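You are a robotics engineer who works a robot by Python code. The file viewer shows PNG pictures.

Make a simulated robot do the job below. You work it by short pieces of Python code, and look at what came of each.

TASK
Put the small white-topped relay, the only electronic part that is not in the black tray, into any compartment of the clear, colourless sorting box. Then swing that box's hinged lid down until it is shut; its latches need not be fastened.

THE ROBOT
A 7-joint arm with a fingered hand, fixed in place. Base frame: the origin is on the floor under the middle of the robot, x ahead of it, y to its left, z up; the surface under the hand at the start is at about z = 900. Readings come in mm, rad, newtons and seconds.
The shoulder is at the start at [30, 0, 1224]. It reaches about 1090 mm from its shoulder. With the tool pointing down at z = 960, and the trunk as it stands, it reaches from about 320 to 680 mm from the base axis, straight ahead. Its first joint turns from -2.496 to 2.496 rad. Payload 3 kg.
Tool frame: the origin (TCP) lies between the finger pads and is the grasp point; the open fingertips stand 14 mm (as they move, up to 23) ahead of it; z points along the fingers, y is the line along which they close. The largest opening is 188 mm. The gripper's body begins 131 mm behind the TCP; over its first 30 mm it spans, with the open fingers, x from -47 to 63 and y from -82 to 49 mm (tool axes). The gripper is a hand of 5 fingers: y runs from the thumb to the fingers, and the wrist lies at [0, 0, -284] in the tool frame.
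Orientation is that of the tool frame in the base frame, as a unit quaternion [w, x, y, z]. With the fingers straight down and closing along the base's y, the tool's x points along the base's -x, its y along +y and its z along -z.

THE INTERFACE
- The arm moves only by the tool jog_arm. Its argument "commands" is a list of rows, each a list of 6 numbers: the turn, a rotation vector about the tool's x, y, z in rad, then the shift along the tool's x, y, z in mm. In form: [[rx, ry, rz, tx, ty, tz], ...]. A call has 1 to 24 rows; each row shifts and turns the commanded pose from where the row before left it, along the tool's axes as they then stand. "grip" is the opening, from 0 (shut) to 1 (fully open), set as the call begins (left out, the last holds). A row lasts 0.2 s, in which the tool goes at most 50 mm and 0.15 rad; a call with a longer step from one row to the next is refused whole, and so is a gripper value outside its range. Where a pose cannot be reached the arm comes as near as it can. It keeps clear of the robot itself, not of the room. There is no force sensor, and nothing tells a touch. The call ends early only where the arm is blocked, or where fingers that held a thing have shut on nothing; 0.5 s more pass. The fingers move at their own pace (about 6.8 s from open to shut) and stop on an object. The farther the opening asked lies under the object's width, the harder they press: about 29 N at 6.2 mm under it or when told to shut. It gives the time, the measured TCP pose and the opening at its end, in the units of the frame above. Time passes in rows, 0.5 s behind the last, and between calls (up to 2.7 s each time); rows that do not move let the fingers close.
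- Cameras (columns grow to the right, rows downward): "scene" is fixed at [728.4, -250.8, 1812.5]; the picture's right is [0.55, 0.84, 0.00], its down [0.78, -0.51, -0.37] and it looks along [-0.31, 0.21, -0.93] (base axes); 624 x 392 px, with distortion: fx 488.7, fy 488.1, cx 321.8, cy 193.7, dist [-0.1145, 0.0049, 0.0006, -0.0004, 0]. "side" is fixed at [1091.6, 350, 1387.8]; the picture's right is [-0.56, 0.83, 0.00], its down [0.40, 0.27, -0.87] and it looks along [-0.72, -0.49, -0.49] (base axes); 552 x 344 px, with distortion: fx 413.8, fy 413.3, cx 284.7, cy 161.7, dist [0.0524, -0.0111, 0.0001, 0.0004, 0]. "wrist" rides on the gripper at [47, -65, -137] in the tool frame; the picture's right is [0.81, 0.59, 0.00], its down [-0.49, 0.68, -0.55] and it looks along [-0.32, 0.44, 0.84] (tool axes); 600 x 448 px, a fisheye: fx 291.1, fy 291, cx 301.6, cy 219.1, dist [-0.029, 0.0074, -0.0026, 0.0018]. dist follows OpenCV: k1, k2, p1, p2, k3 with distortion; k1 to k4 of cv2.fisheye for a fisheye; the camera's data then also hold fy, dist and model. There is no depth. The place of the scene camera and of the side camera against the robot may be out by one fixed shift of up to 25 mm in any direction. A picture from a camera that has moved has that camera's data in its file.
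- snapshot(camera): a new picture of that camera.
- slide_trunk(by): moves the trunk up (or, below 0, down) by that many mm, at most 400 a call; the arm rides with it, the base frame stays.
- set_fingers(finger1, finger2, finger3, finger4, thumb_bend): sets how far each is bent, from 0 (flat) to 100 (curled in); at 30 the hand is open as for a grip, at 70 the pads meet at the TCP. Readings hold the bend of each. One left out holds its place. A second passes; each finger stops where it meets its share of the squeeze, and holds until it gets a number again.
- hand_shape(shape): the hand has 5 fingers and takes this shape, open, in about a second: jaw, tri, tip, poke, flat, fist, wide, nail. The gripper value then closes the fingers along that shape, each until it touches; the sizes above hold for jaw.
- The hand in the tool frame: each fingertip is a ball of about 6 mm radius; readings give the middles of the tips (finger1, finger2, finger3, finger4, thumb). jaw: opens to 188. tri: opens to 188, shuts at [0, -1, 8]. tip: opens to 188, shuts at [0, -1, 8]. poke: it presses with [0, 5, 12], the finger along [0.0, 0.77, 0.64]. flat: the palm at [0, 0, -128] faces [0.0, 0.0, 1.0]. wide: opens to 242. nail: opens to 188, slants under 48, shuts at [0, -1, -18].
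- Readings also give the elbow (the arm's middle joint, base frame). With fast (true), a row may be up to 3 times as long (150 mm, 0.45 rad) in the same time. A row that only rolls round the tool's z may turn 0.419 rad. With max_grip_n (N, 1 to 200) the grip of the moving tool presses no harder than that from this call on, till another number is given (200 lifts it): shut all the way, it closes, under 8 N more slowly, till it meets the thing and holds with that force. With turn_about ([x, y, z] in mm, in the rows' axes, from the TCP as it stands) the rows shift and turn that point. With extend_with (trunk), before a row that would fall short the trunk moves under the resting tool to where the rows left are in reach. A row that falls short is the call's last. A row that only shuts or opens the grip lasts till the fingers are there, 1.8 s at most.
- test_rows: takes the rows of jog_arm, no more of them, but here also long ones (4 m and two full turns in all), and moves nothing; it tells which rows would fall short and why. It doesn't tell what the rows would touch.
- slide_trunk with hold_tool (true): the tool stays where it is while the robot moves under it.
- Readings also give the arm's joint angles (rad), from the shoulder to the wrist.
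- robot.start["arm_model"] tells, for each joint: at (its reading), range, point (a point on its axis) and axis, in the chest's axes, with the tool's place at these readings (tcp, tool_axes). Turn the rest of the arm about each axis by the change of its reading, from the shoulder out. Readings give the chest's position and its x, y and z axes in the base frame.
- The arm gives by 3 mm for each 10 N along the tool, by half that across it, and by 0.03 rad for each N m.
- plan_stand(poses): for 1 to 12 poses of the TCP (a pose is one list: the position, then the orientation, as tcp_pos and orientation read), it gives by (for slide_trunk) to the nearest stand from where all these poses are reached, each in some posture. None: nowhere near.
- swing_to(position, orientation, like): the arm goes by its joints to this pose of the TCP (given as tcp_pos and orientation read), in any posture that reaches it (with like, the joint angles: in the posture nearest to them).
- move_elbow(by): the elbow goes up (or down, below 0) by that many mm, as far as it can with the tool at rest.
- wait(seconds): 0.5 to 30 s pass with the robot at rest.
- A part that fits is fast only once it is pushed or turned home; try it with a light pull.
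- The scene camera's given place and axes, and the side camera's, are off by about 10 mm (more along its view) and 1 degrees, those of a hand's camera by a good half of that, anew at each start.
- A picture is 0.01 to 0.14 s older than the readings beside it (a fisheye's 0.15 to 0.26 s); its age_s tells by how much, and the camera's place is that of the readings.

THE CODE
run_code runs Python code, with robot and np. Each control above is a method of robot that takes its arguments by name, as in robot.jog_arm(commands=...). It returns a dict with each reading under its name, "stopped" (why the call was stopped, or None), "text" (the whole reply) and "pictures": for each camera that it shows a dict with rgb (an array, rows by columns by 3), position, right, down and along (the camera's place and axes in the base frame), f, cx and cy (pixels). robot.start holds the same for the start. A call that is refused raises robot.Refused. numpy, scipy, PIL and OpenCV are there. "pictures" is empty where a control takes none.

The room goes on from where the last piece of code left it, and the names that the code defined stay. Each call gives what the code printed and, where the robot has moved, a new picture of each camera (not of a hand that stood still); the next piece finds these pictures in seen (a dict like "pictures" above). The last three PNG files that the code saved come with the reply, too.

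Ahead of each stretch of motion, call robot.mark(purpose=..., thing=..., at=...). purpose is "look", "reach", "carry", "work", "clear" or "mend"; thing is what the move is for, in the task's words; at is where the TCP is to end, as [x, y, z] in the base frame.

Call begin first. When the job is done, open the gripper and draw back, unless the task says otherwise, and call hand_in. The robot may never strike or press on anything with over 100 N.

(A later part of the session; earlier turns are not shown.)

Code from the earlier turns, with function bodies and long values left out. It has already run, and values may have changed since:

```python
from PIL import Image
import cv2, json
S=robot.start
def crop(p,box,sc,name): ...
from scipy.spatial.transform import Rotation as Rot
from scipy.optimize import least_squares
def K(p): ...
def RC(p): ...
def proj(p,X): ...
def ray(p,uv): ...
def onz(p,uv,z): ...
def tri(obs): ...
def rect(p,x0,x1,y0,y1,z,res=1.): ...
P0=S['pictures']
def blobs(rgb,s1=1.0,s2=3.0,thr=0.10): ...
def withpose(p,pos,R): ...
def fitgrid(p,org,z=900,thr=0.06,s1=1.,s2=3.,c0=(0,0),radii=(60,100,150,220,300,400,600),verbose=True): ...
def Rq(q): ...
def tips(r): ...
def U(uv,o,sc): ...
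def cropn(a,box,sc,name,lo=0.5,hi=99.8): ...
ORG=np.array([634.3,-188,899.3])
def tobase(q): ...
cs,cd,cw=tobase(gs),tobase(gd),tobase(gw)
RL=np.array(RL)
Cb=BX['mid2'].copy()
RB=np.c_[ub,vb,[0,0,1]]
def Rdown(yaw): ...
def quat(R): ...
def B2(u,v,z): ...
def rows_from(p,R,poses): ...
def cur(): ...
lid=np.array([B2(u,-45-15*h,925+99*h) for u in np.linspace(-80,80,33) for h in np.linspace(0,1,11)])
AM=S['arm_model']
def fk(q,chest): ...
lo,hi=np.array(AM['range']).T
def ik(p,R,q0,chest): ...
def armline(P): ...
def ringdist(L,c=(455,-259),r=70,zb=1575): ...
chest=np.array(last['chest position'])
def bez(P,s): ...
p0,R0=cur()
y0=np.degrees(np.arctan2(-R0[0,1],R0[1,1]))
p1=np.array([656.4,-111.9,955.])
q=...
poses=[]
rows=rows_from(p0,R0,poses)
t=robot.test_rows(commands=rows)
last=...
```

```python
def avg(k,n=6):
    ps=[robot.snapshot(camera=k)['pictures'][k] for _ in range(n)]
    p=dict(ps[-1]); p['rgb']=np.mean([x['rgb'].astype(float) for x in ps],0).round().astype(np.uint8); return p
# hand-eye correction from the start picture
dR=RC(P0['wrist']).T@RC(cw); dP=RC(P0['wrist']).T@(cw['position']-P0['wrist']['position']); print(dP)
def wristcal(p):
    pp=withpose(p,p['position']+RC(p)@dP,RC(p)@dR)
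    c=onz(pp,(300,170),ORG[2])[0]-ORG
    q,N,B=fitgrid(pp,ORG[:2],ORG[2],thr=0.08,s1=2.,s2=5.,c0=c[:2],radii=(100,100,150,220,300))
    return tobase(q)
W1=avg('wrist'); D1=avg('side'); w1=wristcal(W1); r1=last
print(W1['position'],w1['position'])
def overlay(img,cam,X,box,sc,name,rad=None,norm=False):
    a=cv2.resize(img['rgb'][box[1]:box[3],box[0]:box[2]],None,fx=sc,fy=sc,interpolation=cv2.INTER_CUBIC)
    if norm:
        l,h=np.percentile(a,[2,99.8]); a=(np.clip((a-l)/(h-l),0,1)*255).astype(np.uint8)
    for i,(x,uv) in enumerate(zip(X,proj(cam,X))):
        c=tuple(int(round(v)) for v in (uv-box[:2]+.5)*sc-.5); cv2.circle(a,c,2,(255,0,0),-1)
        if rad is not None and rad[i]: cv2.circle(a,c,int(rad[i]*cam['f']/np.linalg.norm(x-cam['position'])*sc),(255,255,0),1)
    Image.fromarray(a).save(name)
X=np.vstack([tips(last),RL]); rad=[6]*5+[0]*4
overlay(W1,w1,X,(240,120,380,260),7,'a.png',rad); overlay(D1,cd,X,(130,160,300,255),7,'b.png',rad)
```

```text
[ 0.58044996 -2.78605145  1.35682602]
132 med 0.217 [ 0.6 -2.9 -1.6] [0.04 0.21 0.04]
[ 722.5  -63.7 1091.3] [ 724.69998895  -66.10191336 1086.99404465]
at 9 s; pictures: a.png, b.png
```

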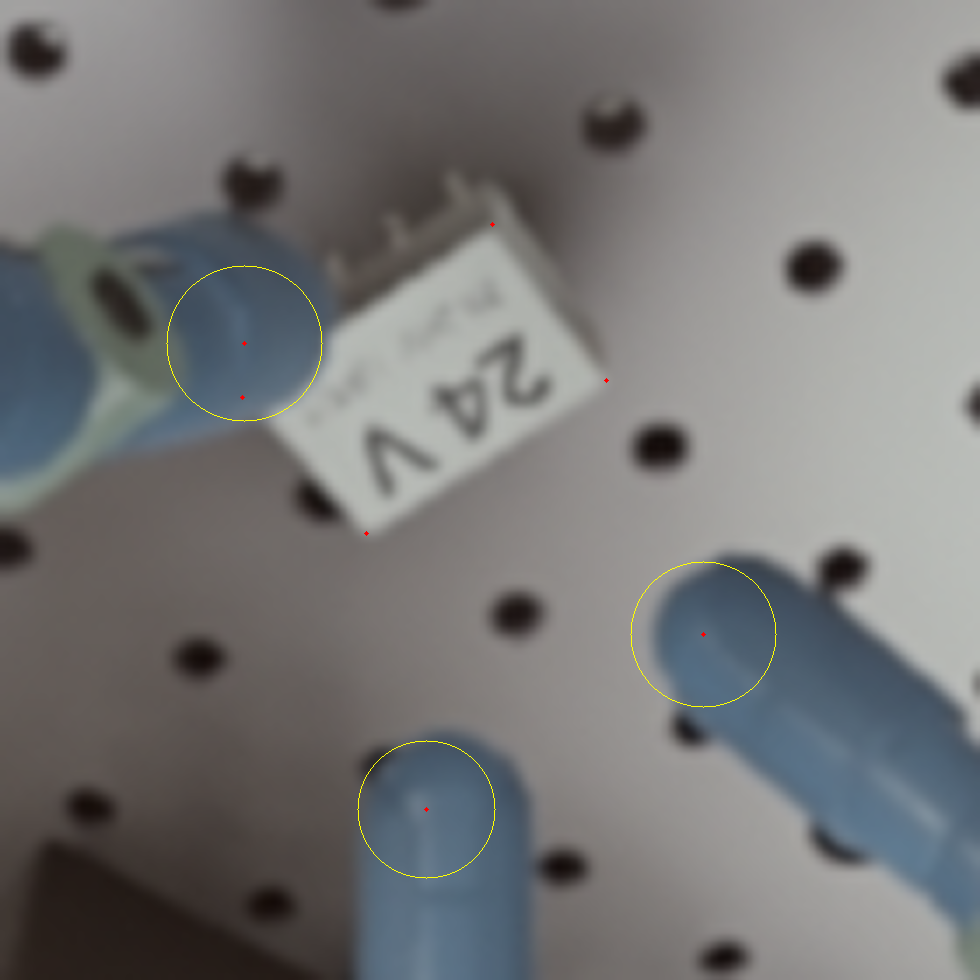

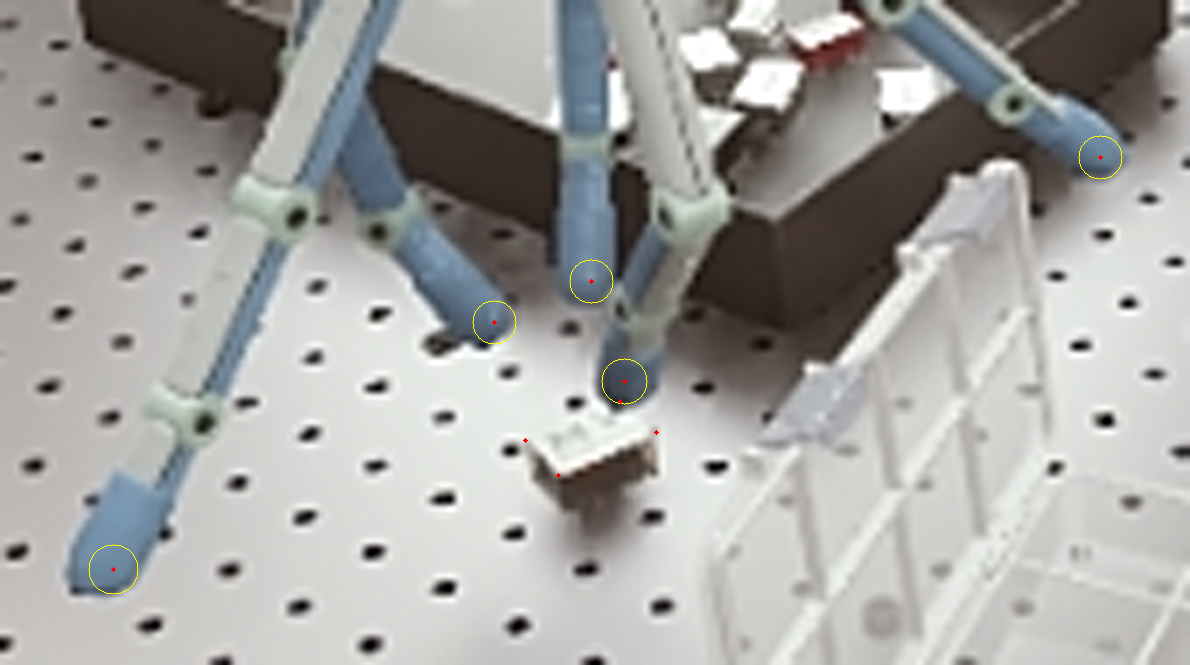

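```python
from scipy.spatial.transform import Slerp
def line(pa,Ra,pb,Rb,n,ease=True):
    out=[]; rv=Rot.from_matrix(Ra.T@Rb).as_rotvec()
    for i in range(1,n+1):
        t=i/n; s=t*t*(3-2*t)*.7+.3*t if ease else t
        out.append((np.array(pa)*(1-s)+np.array(pb)*s,Ra@Rot.from_rotvec(rv*s).as_matrix()))
    return out
p0,R0=cur()
robot.mark(purpose='reach',thing='small white-topped relay',at=[655.6,-110.1,918.2])
last=robot.jog_arm(commands=rows_from(p0,R0,line(p0,R0,[655.6,-110.1,918.2],Rdown(-198.2),5))); print(last['text'])
W2=avg('wrist'); D2=avg('side'); w2=wristcal(W2)
X=np.vstack([tips(last),RL])
overlay(W2,w2,X,(240,130,380,270),7,'a.png',rad); overlay(D2,cd,X,(180,195,250,250),14,'b.png',rad)
```

```text
time: 10.1
tcp_pos: [655.7, -109.8, 918.5]
orientation: [-0.003, 0.987, -0.158, 0.001]
finger_gap: 34.9
shape: tip
bend: [0.0, 62.0, 62.0, 0.0, 62.0]
fingertips: [[135.9, -44.1, -16.2], [14.1, 18.4, 7.9], [-14.8, 19.1, 7.8], [-136.0, -44.3, -15.9], [0.3, -23.9, 8.0]]
joint angles: [0.052, 0.586, 0.086, 0.002, 0.037, 0.461, 1.662]
elbow: [472.1, -67.8, 1314.8]
joints allow a turn about the tool's z of: [1.396, -4.712]
trunk travel left (down, up): [-332.0, 158.0]
chest position: [-0.8, -0.1, 1309.1]
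chest axes: [[1.0, 0.0, 0.0], [0.0, 1.0, 0.0001], [0.0, -0.0001, 1.0]]
106 med 0.192 [ 1.6 -3.2  1.9] [0.12 0.07 0.13]
at 10 s; pictures: scene, wrist, side, a.png, b.png
```

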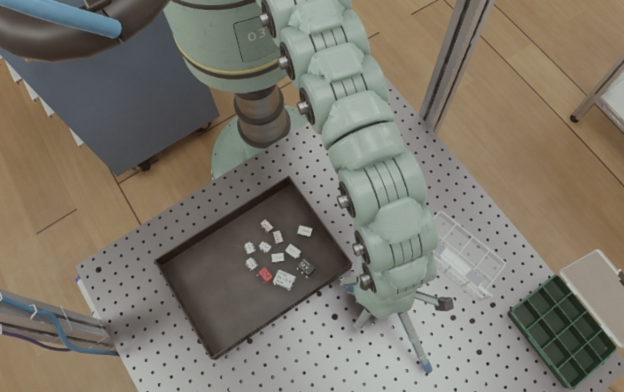

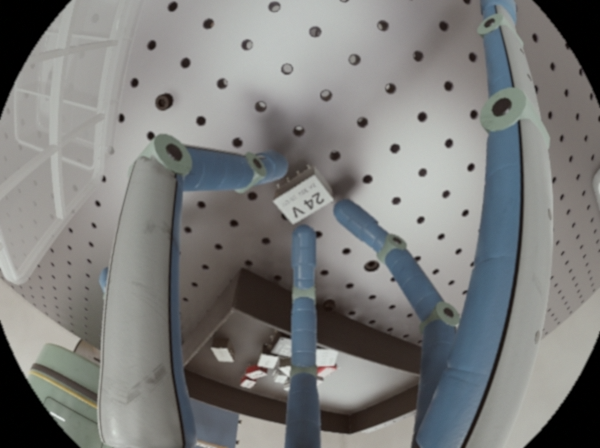

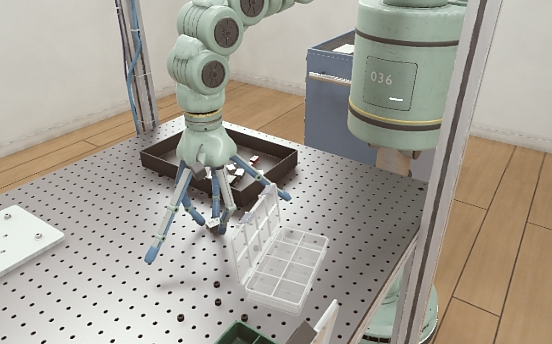

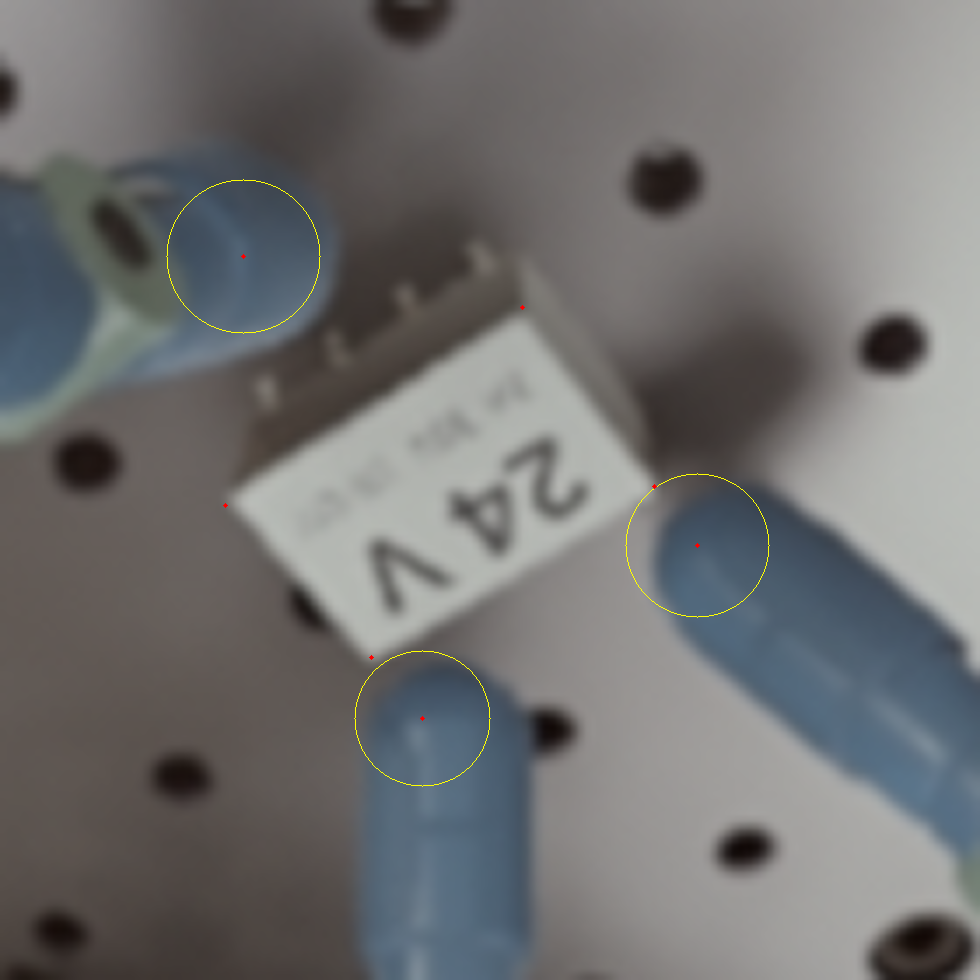

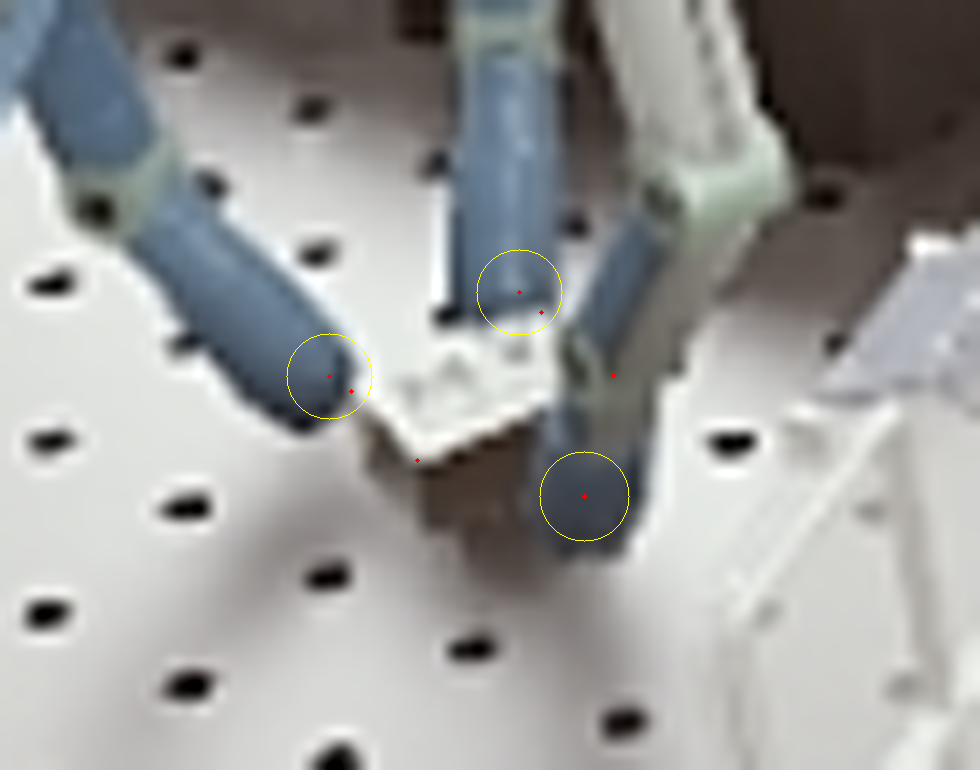

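```python
T=tips(last)
for i,a,b in [(1,(732,562),(302,380)),(2,(445,738),(503,278)),(4,(250,245),(585,508))]:
    X,e=tri([(w2,U(a,(240,130),7)),(cd,U(b,(180,195),14))]); print(i,X.round(1),(X-T[i]).round(1),e, ((X-RL.mean(0))@Rdown(-198.2)).round(1))
print(w1['position']-w2['position'], np.array(r1['tcp_pos'])-last['tcp_pos'])
r2=last
```

```text
1 [ 662.8 -136.9  907.3] [-0.6 -5.3 -3.2] [array([ 0.6, -0.1]), array([ 0.2, -0. ])] [13.9 23.4  7. ]
2 [ 636.3 -125.3  912.4] [ 0.6 -2.1  1.9] [array([ 0., -0.]), array([ 0., -0.])] [-14.9  20.6   1.9]
4 [663.5 -87.3 908.5] [ 0.1 -0.1 -2.1] [array([-0.3,  0.1]), array([-0.1,  0. ])] [ -0.9 -24.    5.9]
[ 1.84372909 -0.36263251 32.49871745] [ 1.1 -1.7 35.8]
at 10 s; pictures: none, as the robot has not moved
```

```python
last=robot.jog_arm(commands=[[0,0,0,0,-0.5,1.0]]+[[0]*6]*4,grip=0,max_grip_n=8); print(last['text'])
W3=avg('wrist'); D3=avg('side'); w3=wristcal(W3)
X=np.vstack([tips(last),RL])
overlay(W3,w3,X,(240,130,380,270),7,'a.png',rad); overlay(D3,cd,X,(180,195,250,250),14,'b.png',rad)
```

```text
time: 11.5
tcp_pos: [656.3, -111.1, 917.3]
orientation: [-0.003, 0.987, -0.158, 0.001]
finger_gap: 19.1
shape: tip
bend: [9.0, 67.0, 67.0, 10.0, 65.0]
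fingertips: [[122.4, -39.7, -5.3], [8.1, 10.7, 6.9], [-7.4, 10.7, 7.4], [-123.4, -40.7, -6.5], [0.7, -16.0, 6.8]]
joint angles: [0.052, 0.586, 0.086, 0.002, 0.037, 0.459, 1.662]
elbow: [472.1, -67.8, 1314.8]
joints allow a turn about the tool's z of: [1.396, -4.712]
trunk travel left (down, up): [-332.0, 158.0]
chest position: [-0.8, 0.0, 1309.1]
chest axes: [[1.0, 0.0, 0.0], [0.0, 1.0, 0.0], [0.0, 0.0, 1.0]]
111 med 0.194 [ 0.4 -2.5 -1.2] [-0.02  0.13 -0.04]
at 12 s; pictures: scene, wrist, side, a.png, b.png
```

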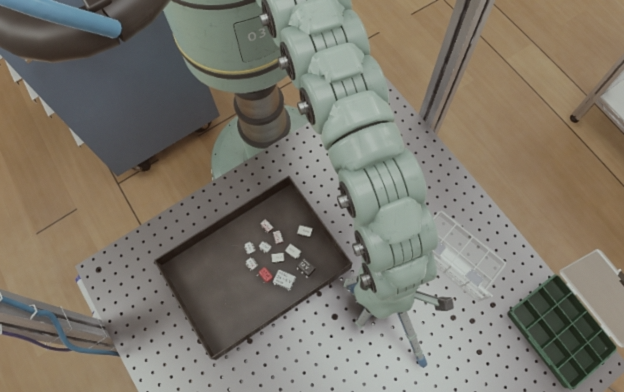

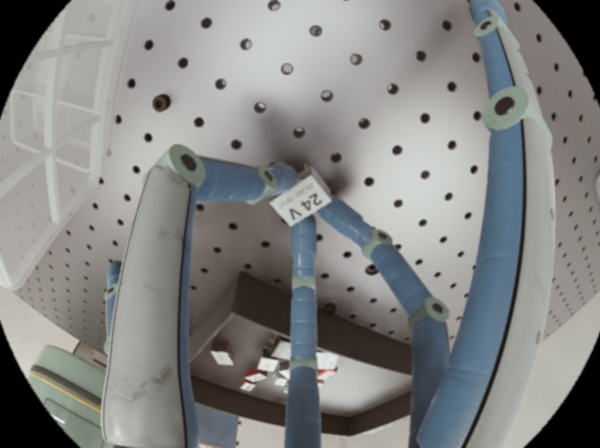

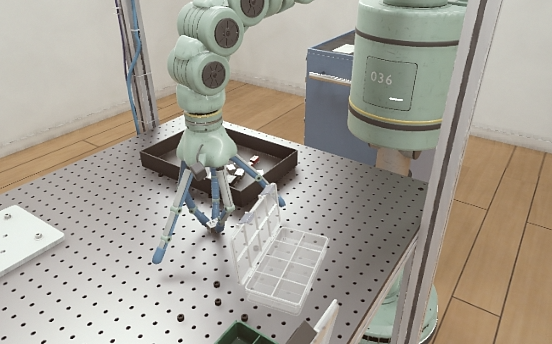

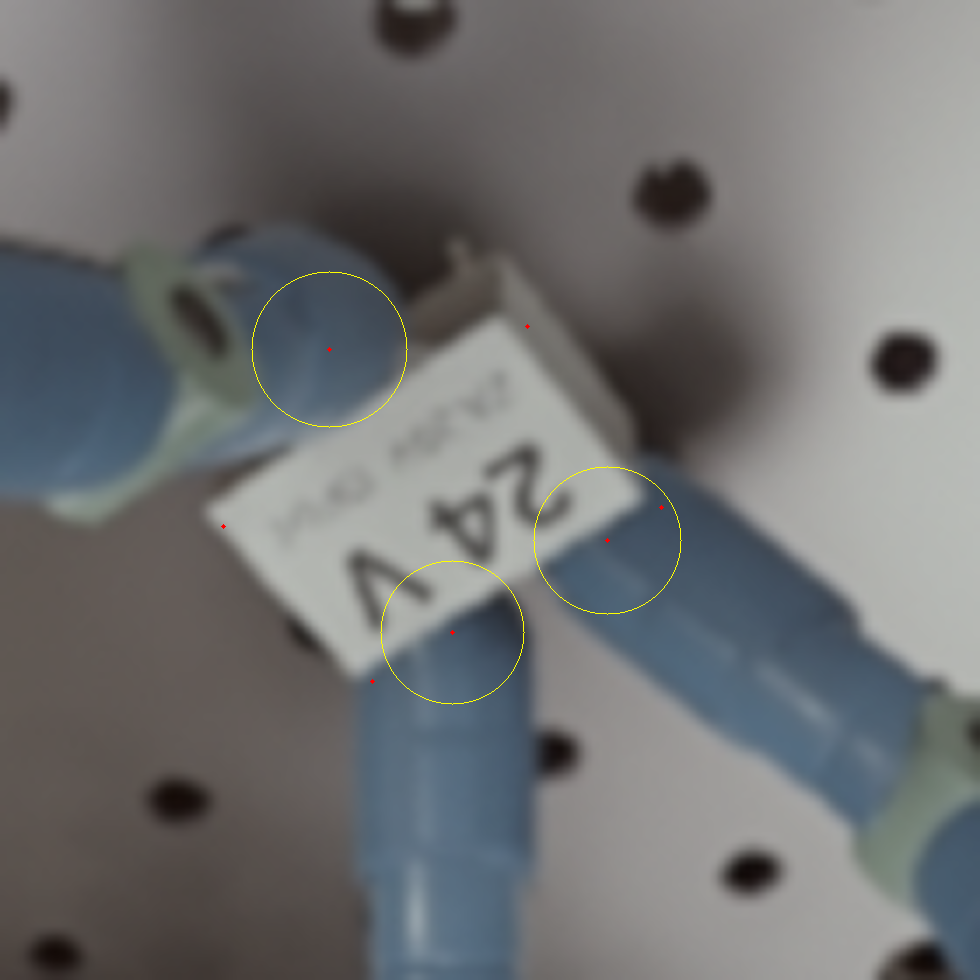

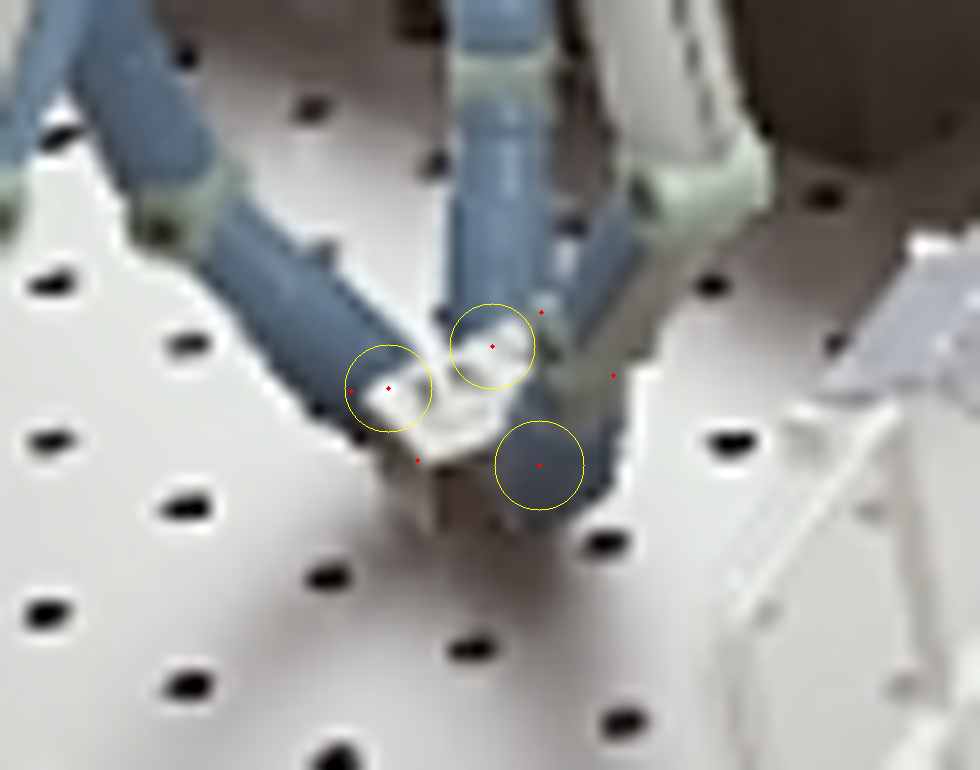

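```python
from scipy.interpolate import PchipInterpolator
r3=last
def yawof(R,near):
    y=np.degrees(np.arctan2(-R[0,1],R[1,1])); return y+360*round((near-y)/360)
def spline(way,n,ease=.6):
    way=np.array(way,float); d=np.r_[0,np.cumsum(np.linalg.norm(np.diff(way[:,:3],axis=0),axis=1))]; f=PchipInterpolator(d/d[-1],way)
    t=np.arange(1,n+1)/n; return f(ease*t*t*(3-2*t)+(1-ease)*t)
p0,R0=cur()
lid=np.vstack([[B2(u,-45-15*h,925+99*h) for u in np.linspace(-80,80,65) for h in np.linspace(0,1,21)],[B2(u,v,1024.5) for u in np.r_[-52:-26:2,27:53:2] for v in (-55,-50,-44)]])
way=[[*p0,-198.2],[655,-111,975,-198.2],[648,-98,1040,-195],[636,-50,1068,-186],[622,15,1070,-174],[*B2(-57,27,1050),-167],[*B2(-57,26,1005),-166.9],[*B2(-57,21,968),-166.9]]
Wp=spline(way,24); poses=[(w[:3],Rdown(w[3])) for w in Wp]
def handpts(r):
    out=[]
    for f in r['fingertips']:
        f=np.array(f); d=np.r_[f[:2]/np.linalg.norm(f[:2]),0]; rr=np.linalg.norm(f[:2])
        kn=d*(46+0.36*rr)+[0,0,-42]
        out+=list(np.linspace(f,kn,6))+list(np.linspace(kn,d*40+[0,0,-131],8))
    return np.array(out)
H=np.vstack([handpts(last),[[0,0,18]]])
for p,R in poses:
    F=p+H@R.T; print(p.round(0),np.linalg.norm(F[:,None]-lid[None],axis=2).min().round(0))
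rows=rows_from(p0,R0,poses); print(robot.test_rows(commands=rows)['text'])
```

```text
[ 656. -111.  925.] 59.0
[ 656. -111.  935.] 58.0
[ 656. -111.  948.] 56.0
[ 655. -111.  962.] 55.0
[ 655. -111.  977.] 54.0
[ 654. -110.  995.] 54.0
[ 652. -106. 1015.] 59.0
[ 649. -101. 1033.] 68.0
[ 646.  -93. 1047.] 71.0
[ 642.  -75. 1060.] 62.0
[ 637.  -54. 1068.] 49.0
[ 632.  -33. 1069.] 38.0
[ 627.  -12. 1070.] 28.0
[ 623.    9. 1070.] 29.0
[ 619.   32. 1069.] 36.0
[ 615.   57. 1064.] 49.0
[ 613.   75. 1056.] 61.0
[ 612.   79. 1047.] 60.0
[ 612.   79. 1031.] 51.0
[ 612.   78. 1012.] 41.0
[612.  77. 998.] 33.0
[613.  76. 986.] 28.0
[613.  74. 976.] 27.0
[613.  73. 968.] 26.0
every row is in reach
fingertips at the last pose, as now bent (base frame): [[724.0, 141.0, 972.0], [623.0, 65.0, 961.0], [607.0, 62.0, 961.0], [484.0, 86.0, 974.0], [609.0, 90.0, 961.0]]
at 12 s; pictures: scene, wrist, side
```

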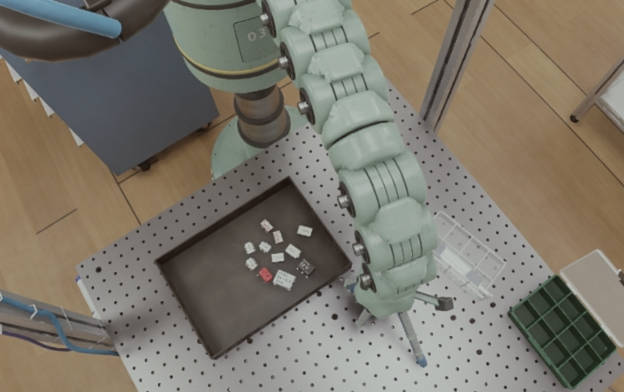

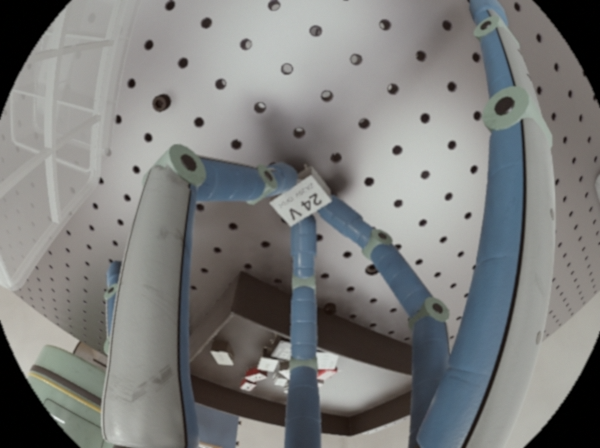

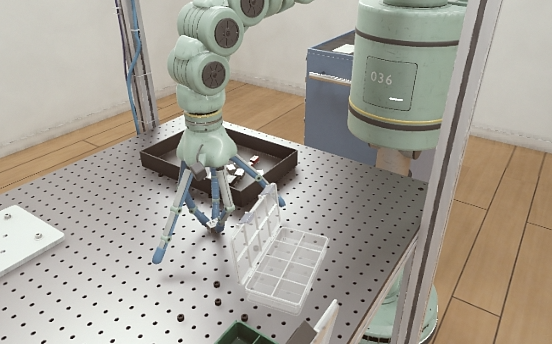

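```python
robot.mark(purpose='carry',thing='small white-topped relay',at=[613,72,937])
last=robot.jog_arm(commands=rows); print(last['text'])
W4=avg('wrist'); D4=avg('side'); w4=wristcal(W4); r4=last
GRID=np.array([B2(u,v,924.5) for u in (-77,-38.5,0,38.5,77) for v in (-42,0,42)])
X=np.vstack([tips(last),GRID]); rad2=[6]*5+[0]*15
overlay(W4,w4,X,(200,60,420,280),4,'a.png',rad2); overlay(D4,cd,X,(240,180,370,320),7,'b.png',rad2)
```

```text
time: 16.9
tcp_pos: [613.4, 74.7, 967.8]
orientation: [-0.001, 0.994, 0.111, 0.0]
finger_gap: 18.3
shape: tip
bend: [16.0, 67.0, 67.0, 25.0, 65.0]
fingertips: [[114.0, -36.7, 1.6], [8.8, 11.4, 8.5], [-8.1, 11.2, 8.6], [-102.9, -34.0, 4.8], [0.7, -16.0, 6.8]]
joint angles: [-0.089, 0.447, -0.028, 0.19, 0.014, 0.346, 1.484]
elbow: [457.6, 51.2, 1415.4]
joints allow a turn about the tool's z of: [1.571, -4.712]
trunk travel left (down, up): [-332.0, 158.0]
chest position: [-0.8, 0.0, 1309.1]
chest axes: [[1.0, 0.0, 0.0], [0.0, 1.0, 0.0], [0.0, 0.0, 1.0]]
132 med 0.195 [ 2.2 -3.9 -1.9] [0.1  0.14 0.02]
at 17 s; pictures: scene, wrist, side, a.png, b.png
```

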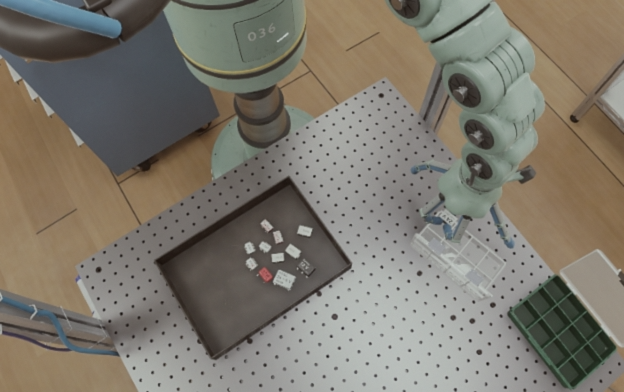

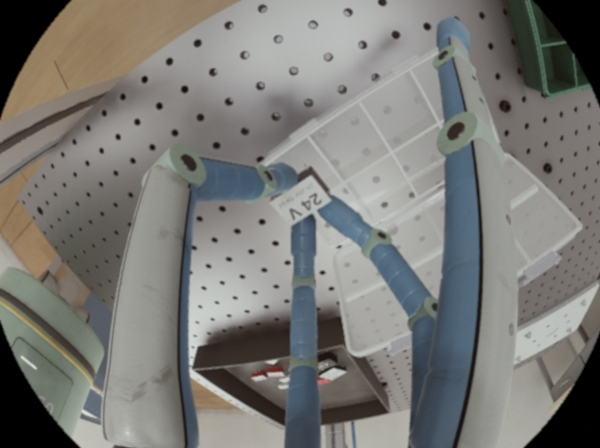

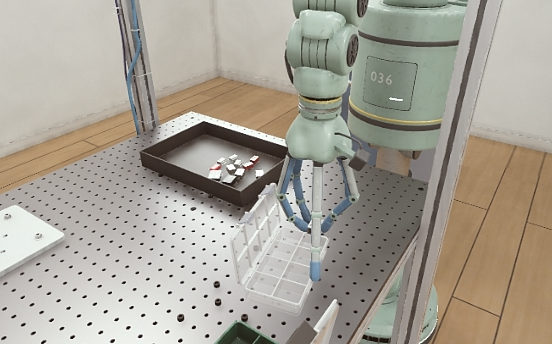

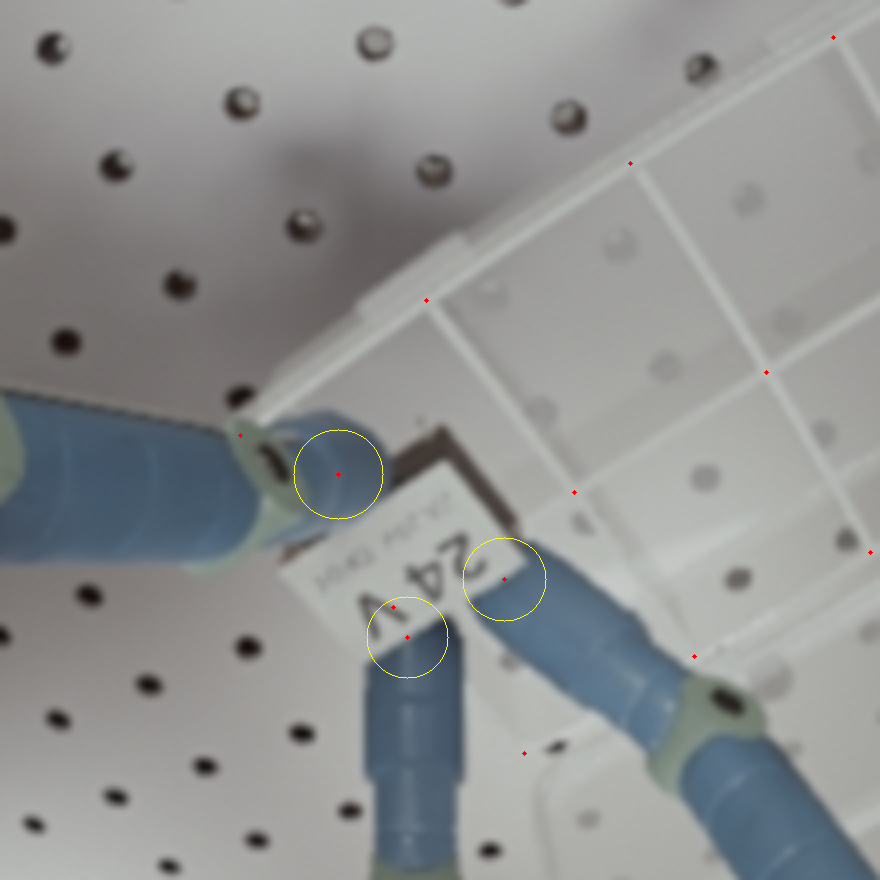

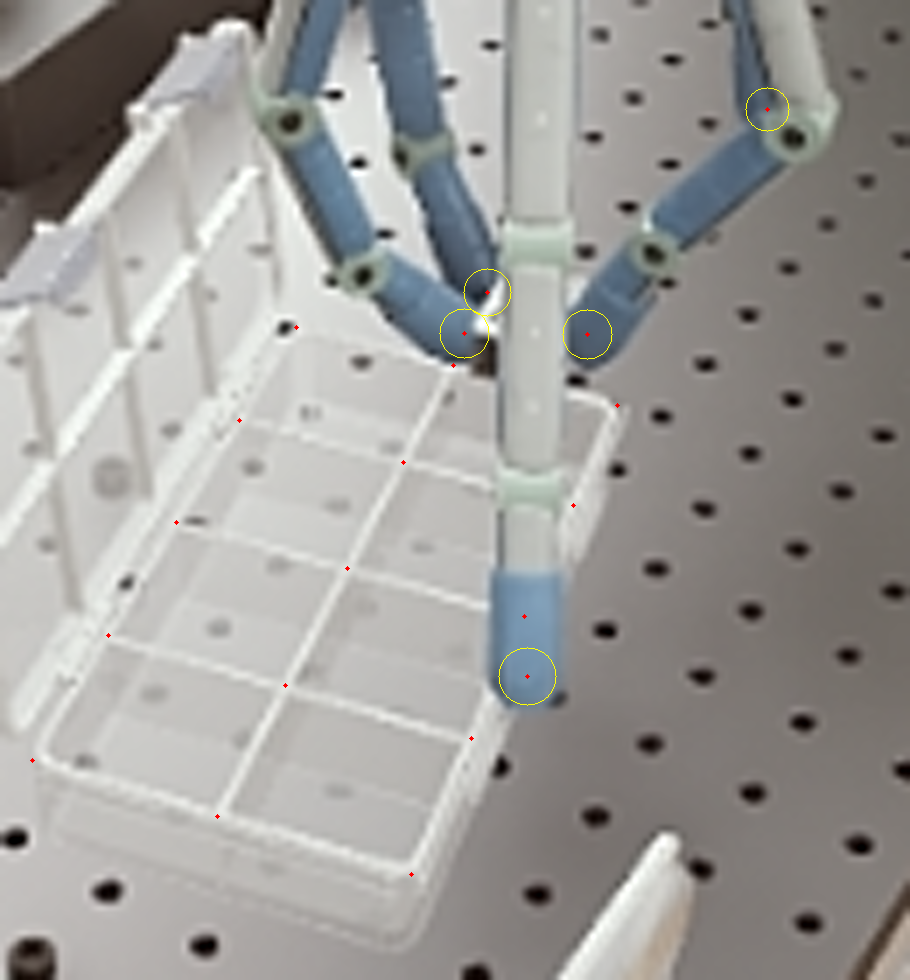

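```python
c3=onz(w3,[U(a,(240,130),7) for a in [(502,317),(643,497),(355,678),(205,512)]],914.4)
cc=(c3-w3['position'])@RC(w3)
c4=w4['position']+cc@RC(w4).T
print(((c4-Cb)@RB).round(1),((c4.mean(0)-Cb)@RB).round(1))
print(((proj(w4,c4)-(200,60)+.5)*4).round())
print('tcp',((np.array(last['tcp_pos'])-Cb)@RB).round(1))
print('corners',((onz(w4,[U(a,(200,60),4) for a in [(432,302),(578,493),(637,165),(769,374),(262,415)]],924.5)-Cb)@RB).round(1))
C4=avg('scene'); overlay(C4,cs,np.vstack([c4,GRID]),(410,185,490,265),12,'a.png')
```

```text
[[-42.1  32.8 964.4]
 [-42.3  14.  964.5]
 [-70.7  13.9 964.6]
 [-70.4  33.2 964.5]] [-56.4  23.5 964.5]
[[447. 461.]
 [528. 564.]
 [363. 668.]
 [277. 573.]]
tcp [-56.5  22.6 967.8]
corners [[-3.790e+01  4.120e+01  9.245e+02]
 [-3.800e+01 -5.000e-01  9.245e+02]
 [ 8.000e-01  4.110e+01  9.245e+02]
 [ 3.000e-01 -6.000e-01  9.245e+02]
 [-7.170e+01  4.250e+01  9.245e+02]]
at 17 s; pictures: a.png
```

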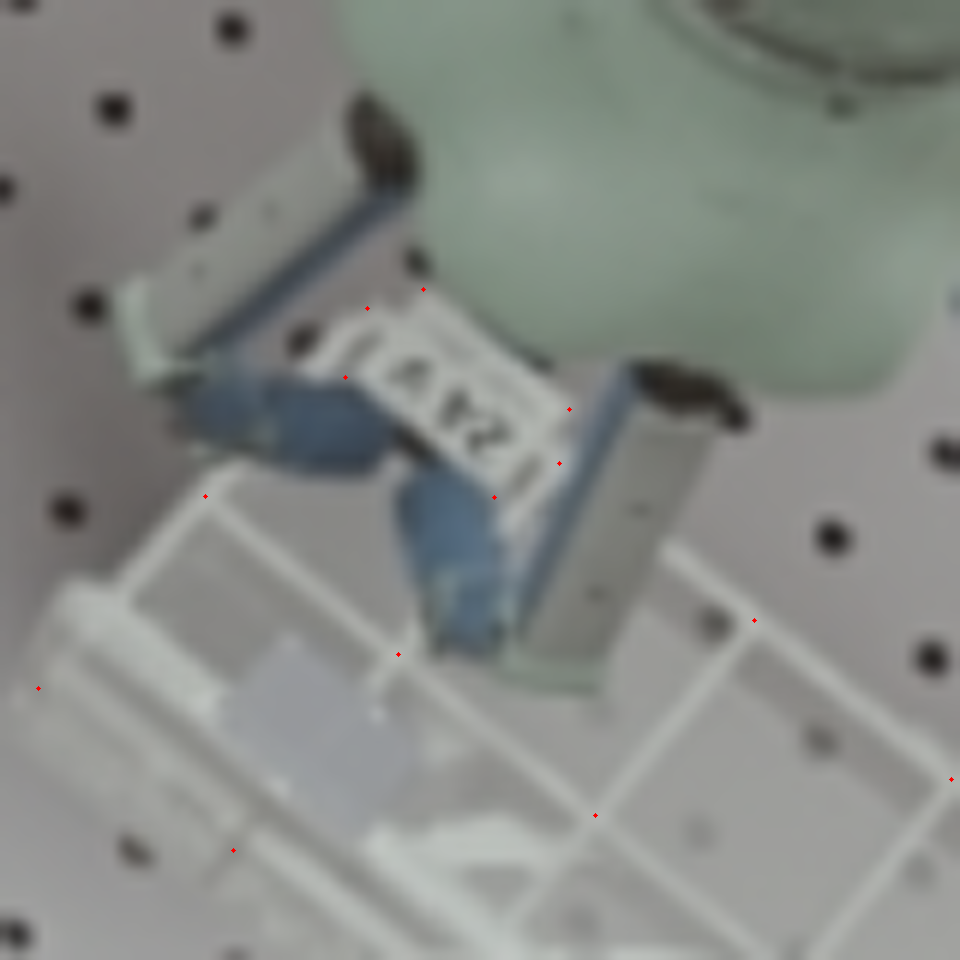

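```python
p0,R0=cur(); p1=p0+RB@np.array([-0.8,-3.0,-28.0])
robot.mark(purpose='carry',thing='small white-topped relay',at=[float(v) for v in p1])
last=robot.jog_arm(commands=rows_from(p0,R0,line(p0,R0,p1,R0,6))); print(last['text'])
W5=avg('wrist'); D5=avg('side'); w5=wristcal(W5); r5=last
c5=w5['position']+cc@RC(w5).T; print(((c5.mean(0)-Cb)@RB).round(1))
X=np.vstack([tips(last),GRID])
overlay(W5,w5,X,(220,100,400,280),5,'a.png',rad2); overlay(D5,cd,X,(250,190,350,290),9,'b.png',rad2)
```

```text
time: 18.6
tcp_pos: [612.3, 71.3, 939.6]
orientation: [0.0, 0.994, 0.111, -0.001]
finger_gap: 19.2
shape: tip
bend: [16.0, 67.0, 67.0, 25.0, 65.0]
fingertips: [[114.0, -36.7, 1.6], [8.1, 11.5, 7.4], [-8.5, 11.4, 7.1], [-102.9, -34.0, 4.8], [0.7, -16.0, 6.8]]
joint angles: [-0.087, 0.469, -0.024, 0.183, 0.009, 0.333, 1.48]
elbow: [461.9, 53.4, 1393.3]
joints allow a turn about the tool's z of: [1.745, -4.712]
trunk travel left (down, up): [-332.0, 158.0]
chest position: [-0.8, 0.0, 1309.1]
chest axes: [[1.0, 0.0, 0.0], [0.0, 1.0, 0.0], [0.0, 0.0, 1.0]]
124 med 0.221 [ 1.2 -2.6 -1.1] [-0.03  0.25 -0.11]
[-57.8  20.6 936.3]
at 19 s; pictures: scene, wrist, side, a.png, b.png
```

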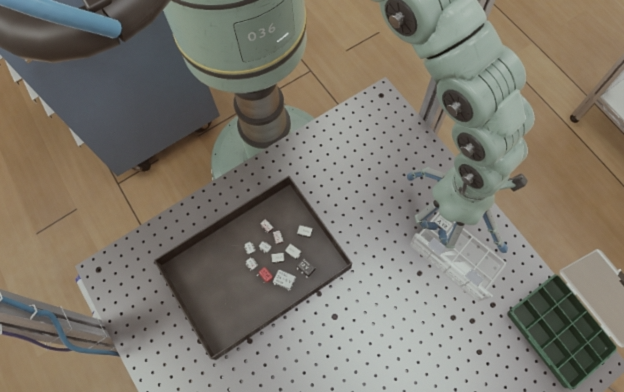

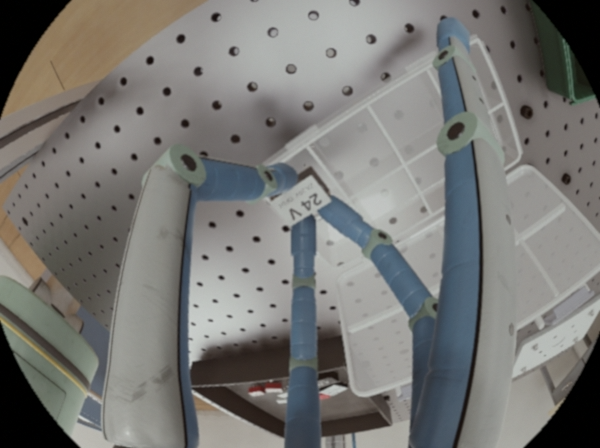

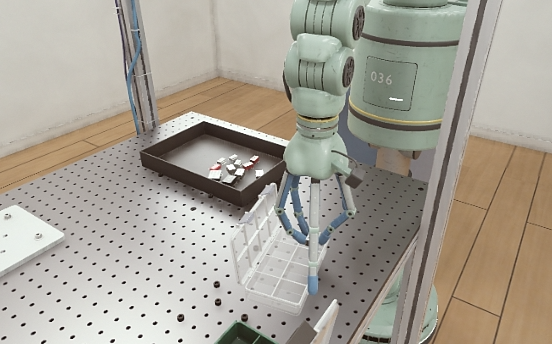

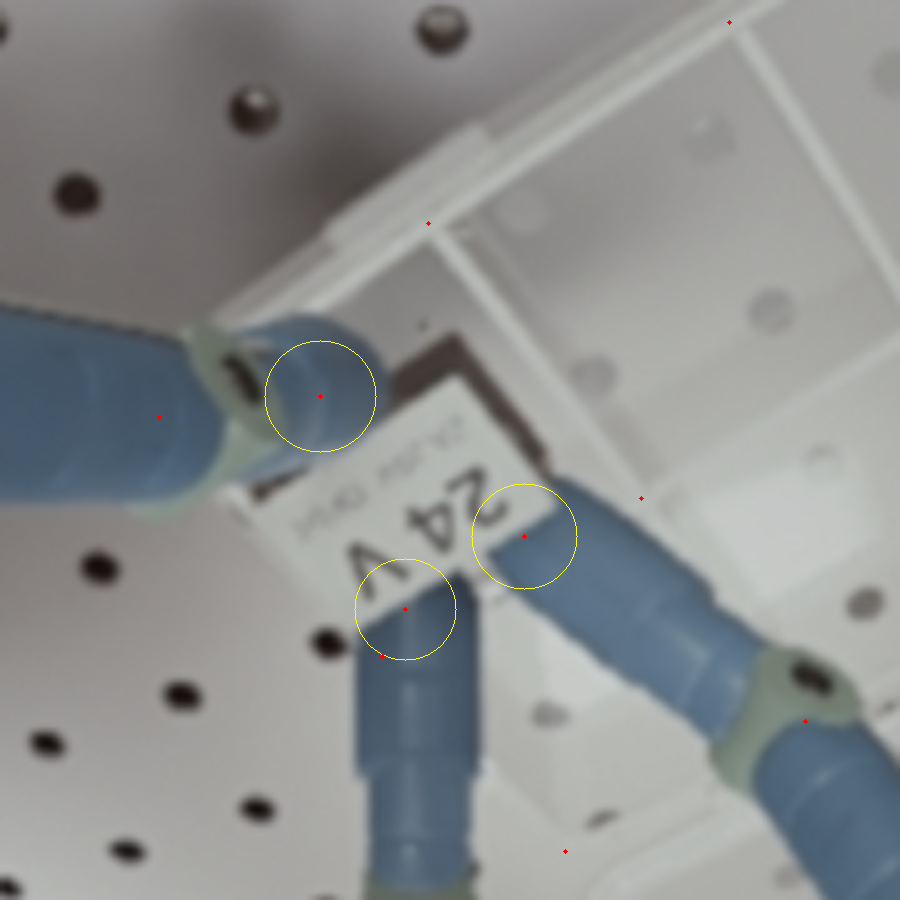

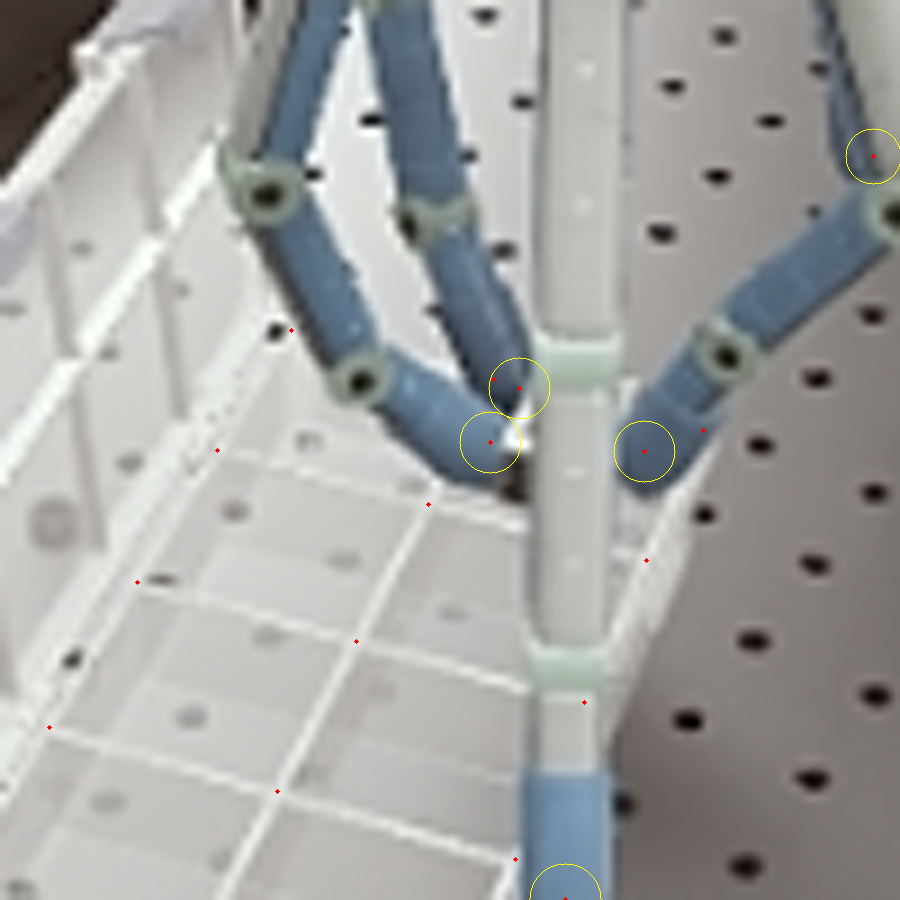

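```python
robot.mark(purpose='clear',thing='small white-topped relay',at=[float(v) for v in last['tcp_pos']])
last=robot.jog_arm(commands=[[0]*6],grip=27/188); print(last['text'])
W6=avg('wrist'); D6=avg('side'); w6=wristcal(W6); r6=last
X=np.vstack([tips(last),GRID])
overlay(W6,w6,X,(220,100,400,280),5,'a.png',rad2); overlay(D6,cd,X,(250,190,350,290),9,'b.png',rad2)
_=cropn(W6,(320,140,600,420),4,'c.png')
```

```text
time: 20.0
tcp_pos: [612.5, 71.3, 939.8]
orientation: [-0.001, 0.994, 0.111, 0.0]
finger_gap: 26.3
shape: tip
bend: [8.0, 64.0, 64.0, 12.0, 64.0]
fingertips: [[126.0, -40.8, -7.3], [11.2, 16.3, 8.5], [-10.4, 16.2, 8.3], [-120.8, -39.0, -4.3], [-0.2, -19.0, 6.6]]
joint angles: [-0.087, 0.469, -0.024, 0.183, 0.009, 0.333, 1.48]
elbow: [461.9, 53.4, 1393.3]
joints allow a turn about the tool's z of: [1.745, -4.712]
trunk travel left (down, up): [-332.0, 158.0]
chest position: [-0.8, 0.0, 1309.1]
chest axes: [[1.0, 0.0, 0.0], [0.0, 1.0, 0.0], [0.0, 0.0, 1.0]]
120 med 0.209 [ 1.2 -2.5 -0.6] [-0.03  0.15 -0.11]
at 20 s; pictures: scene, wrist, side, a.png, b.png, c.png
```

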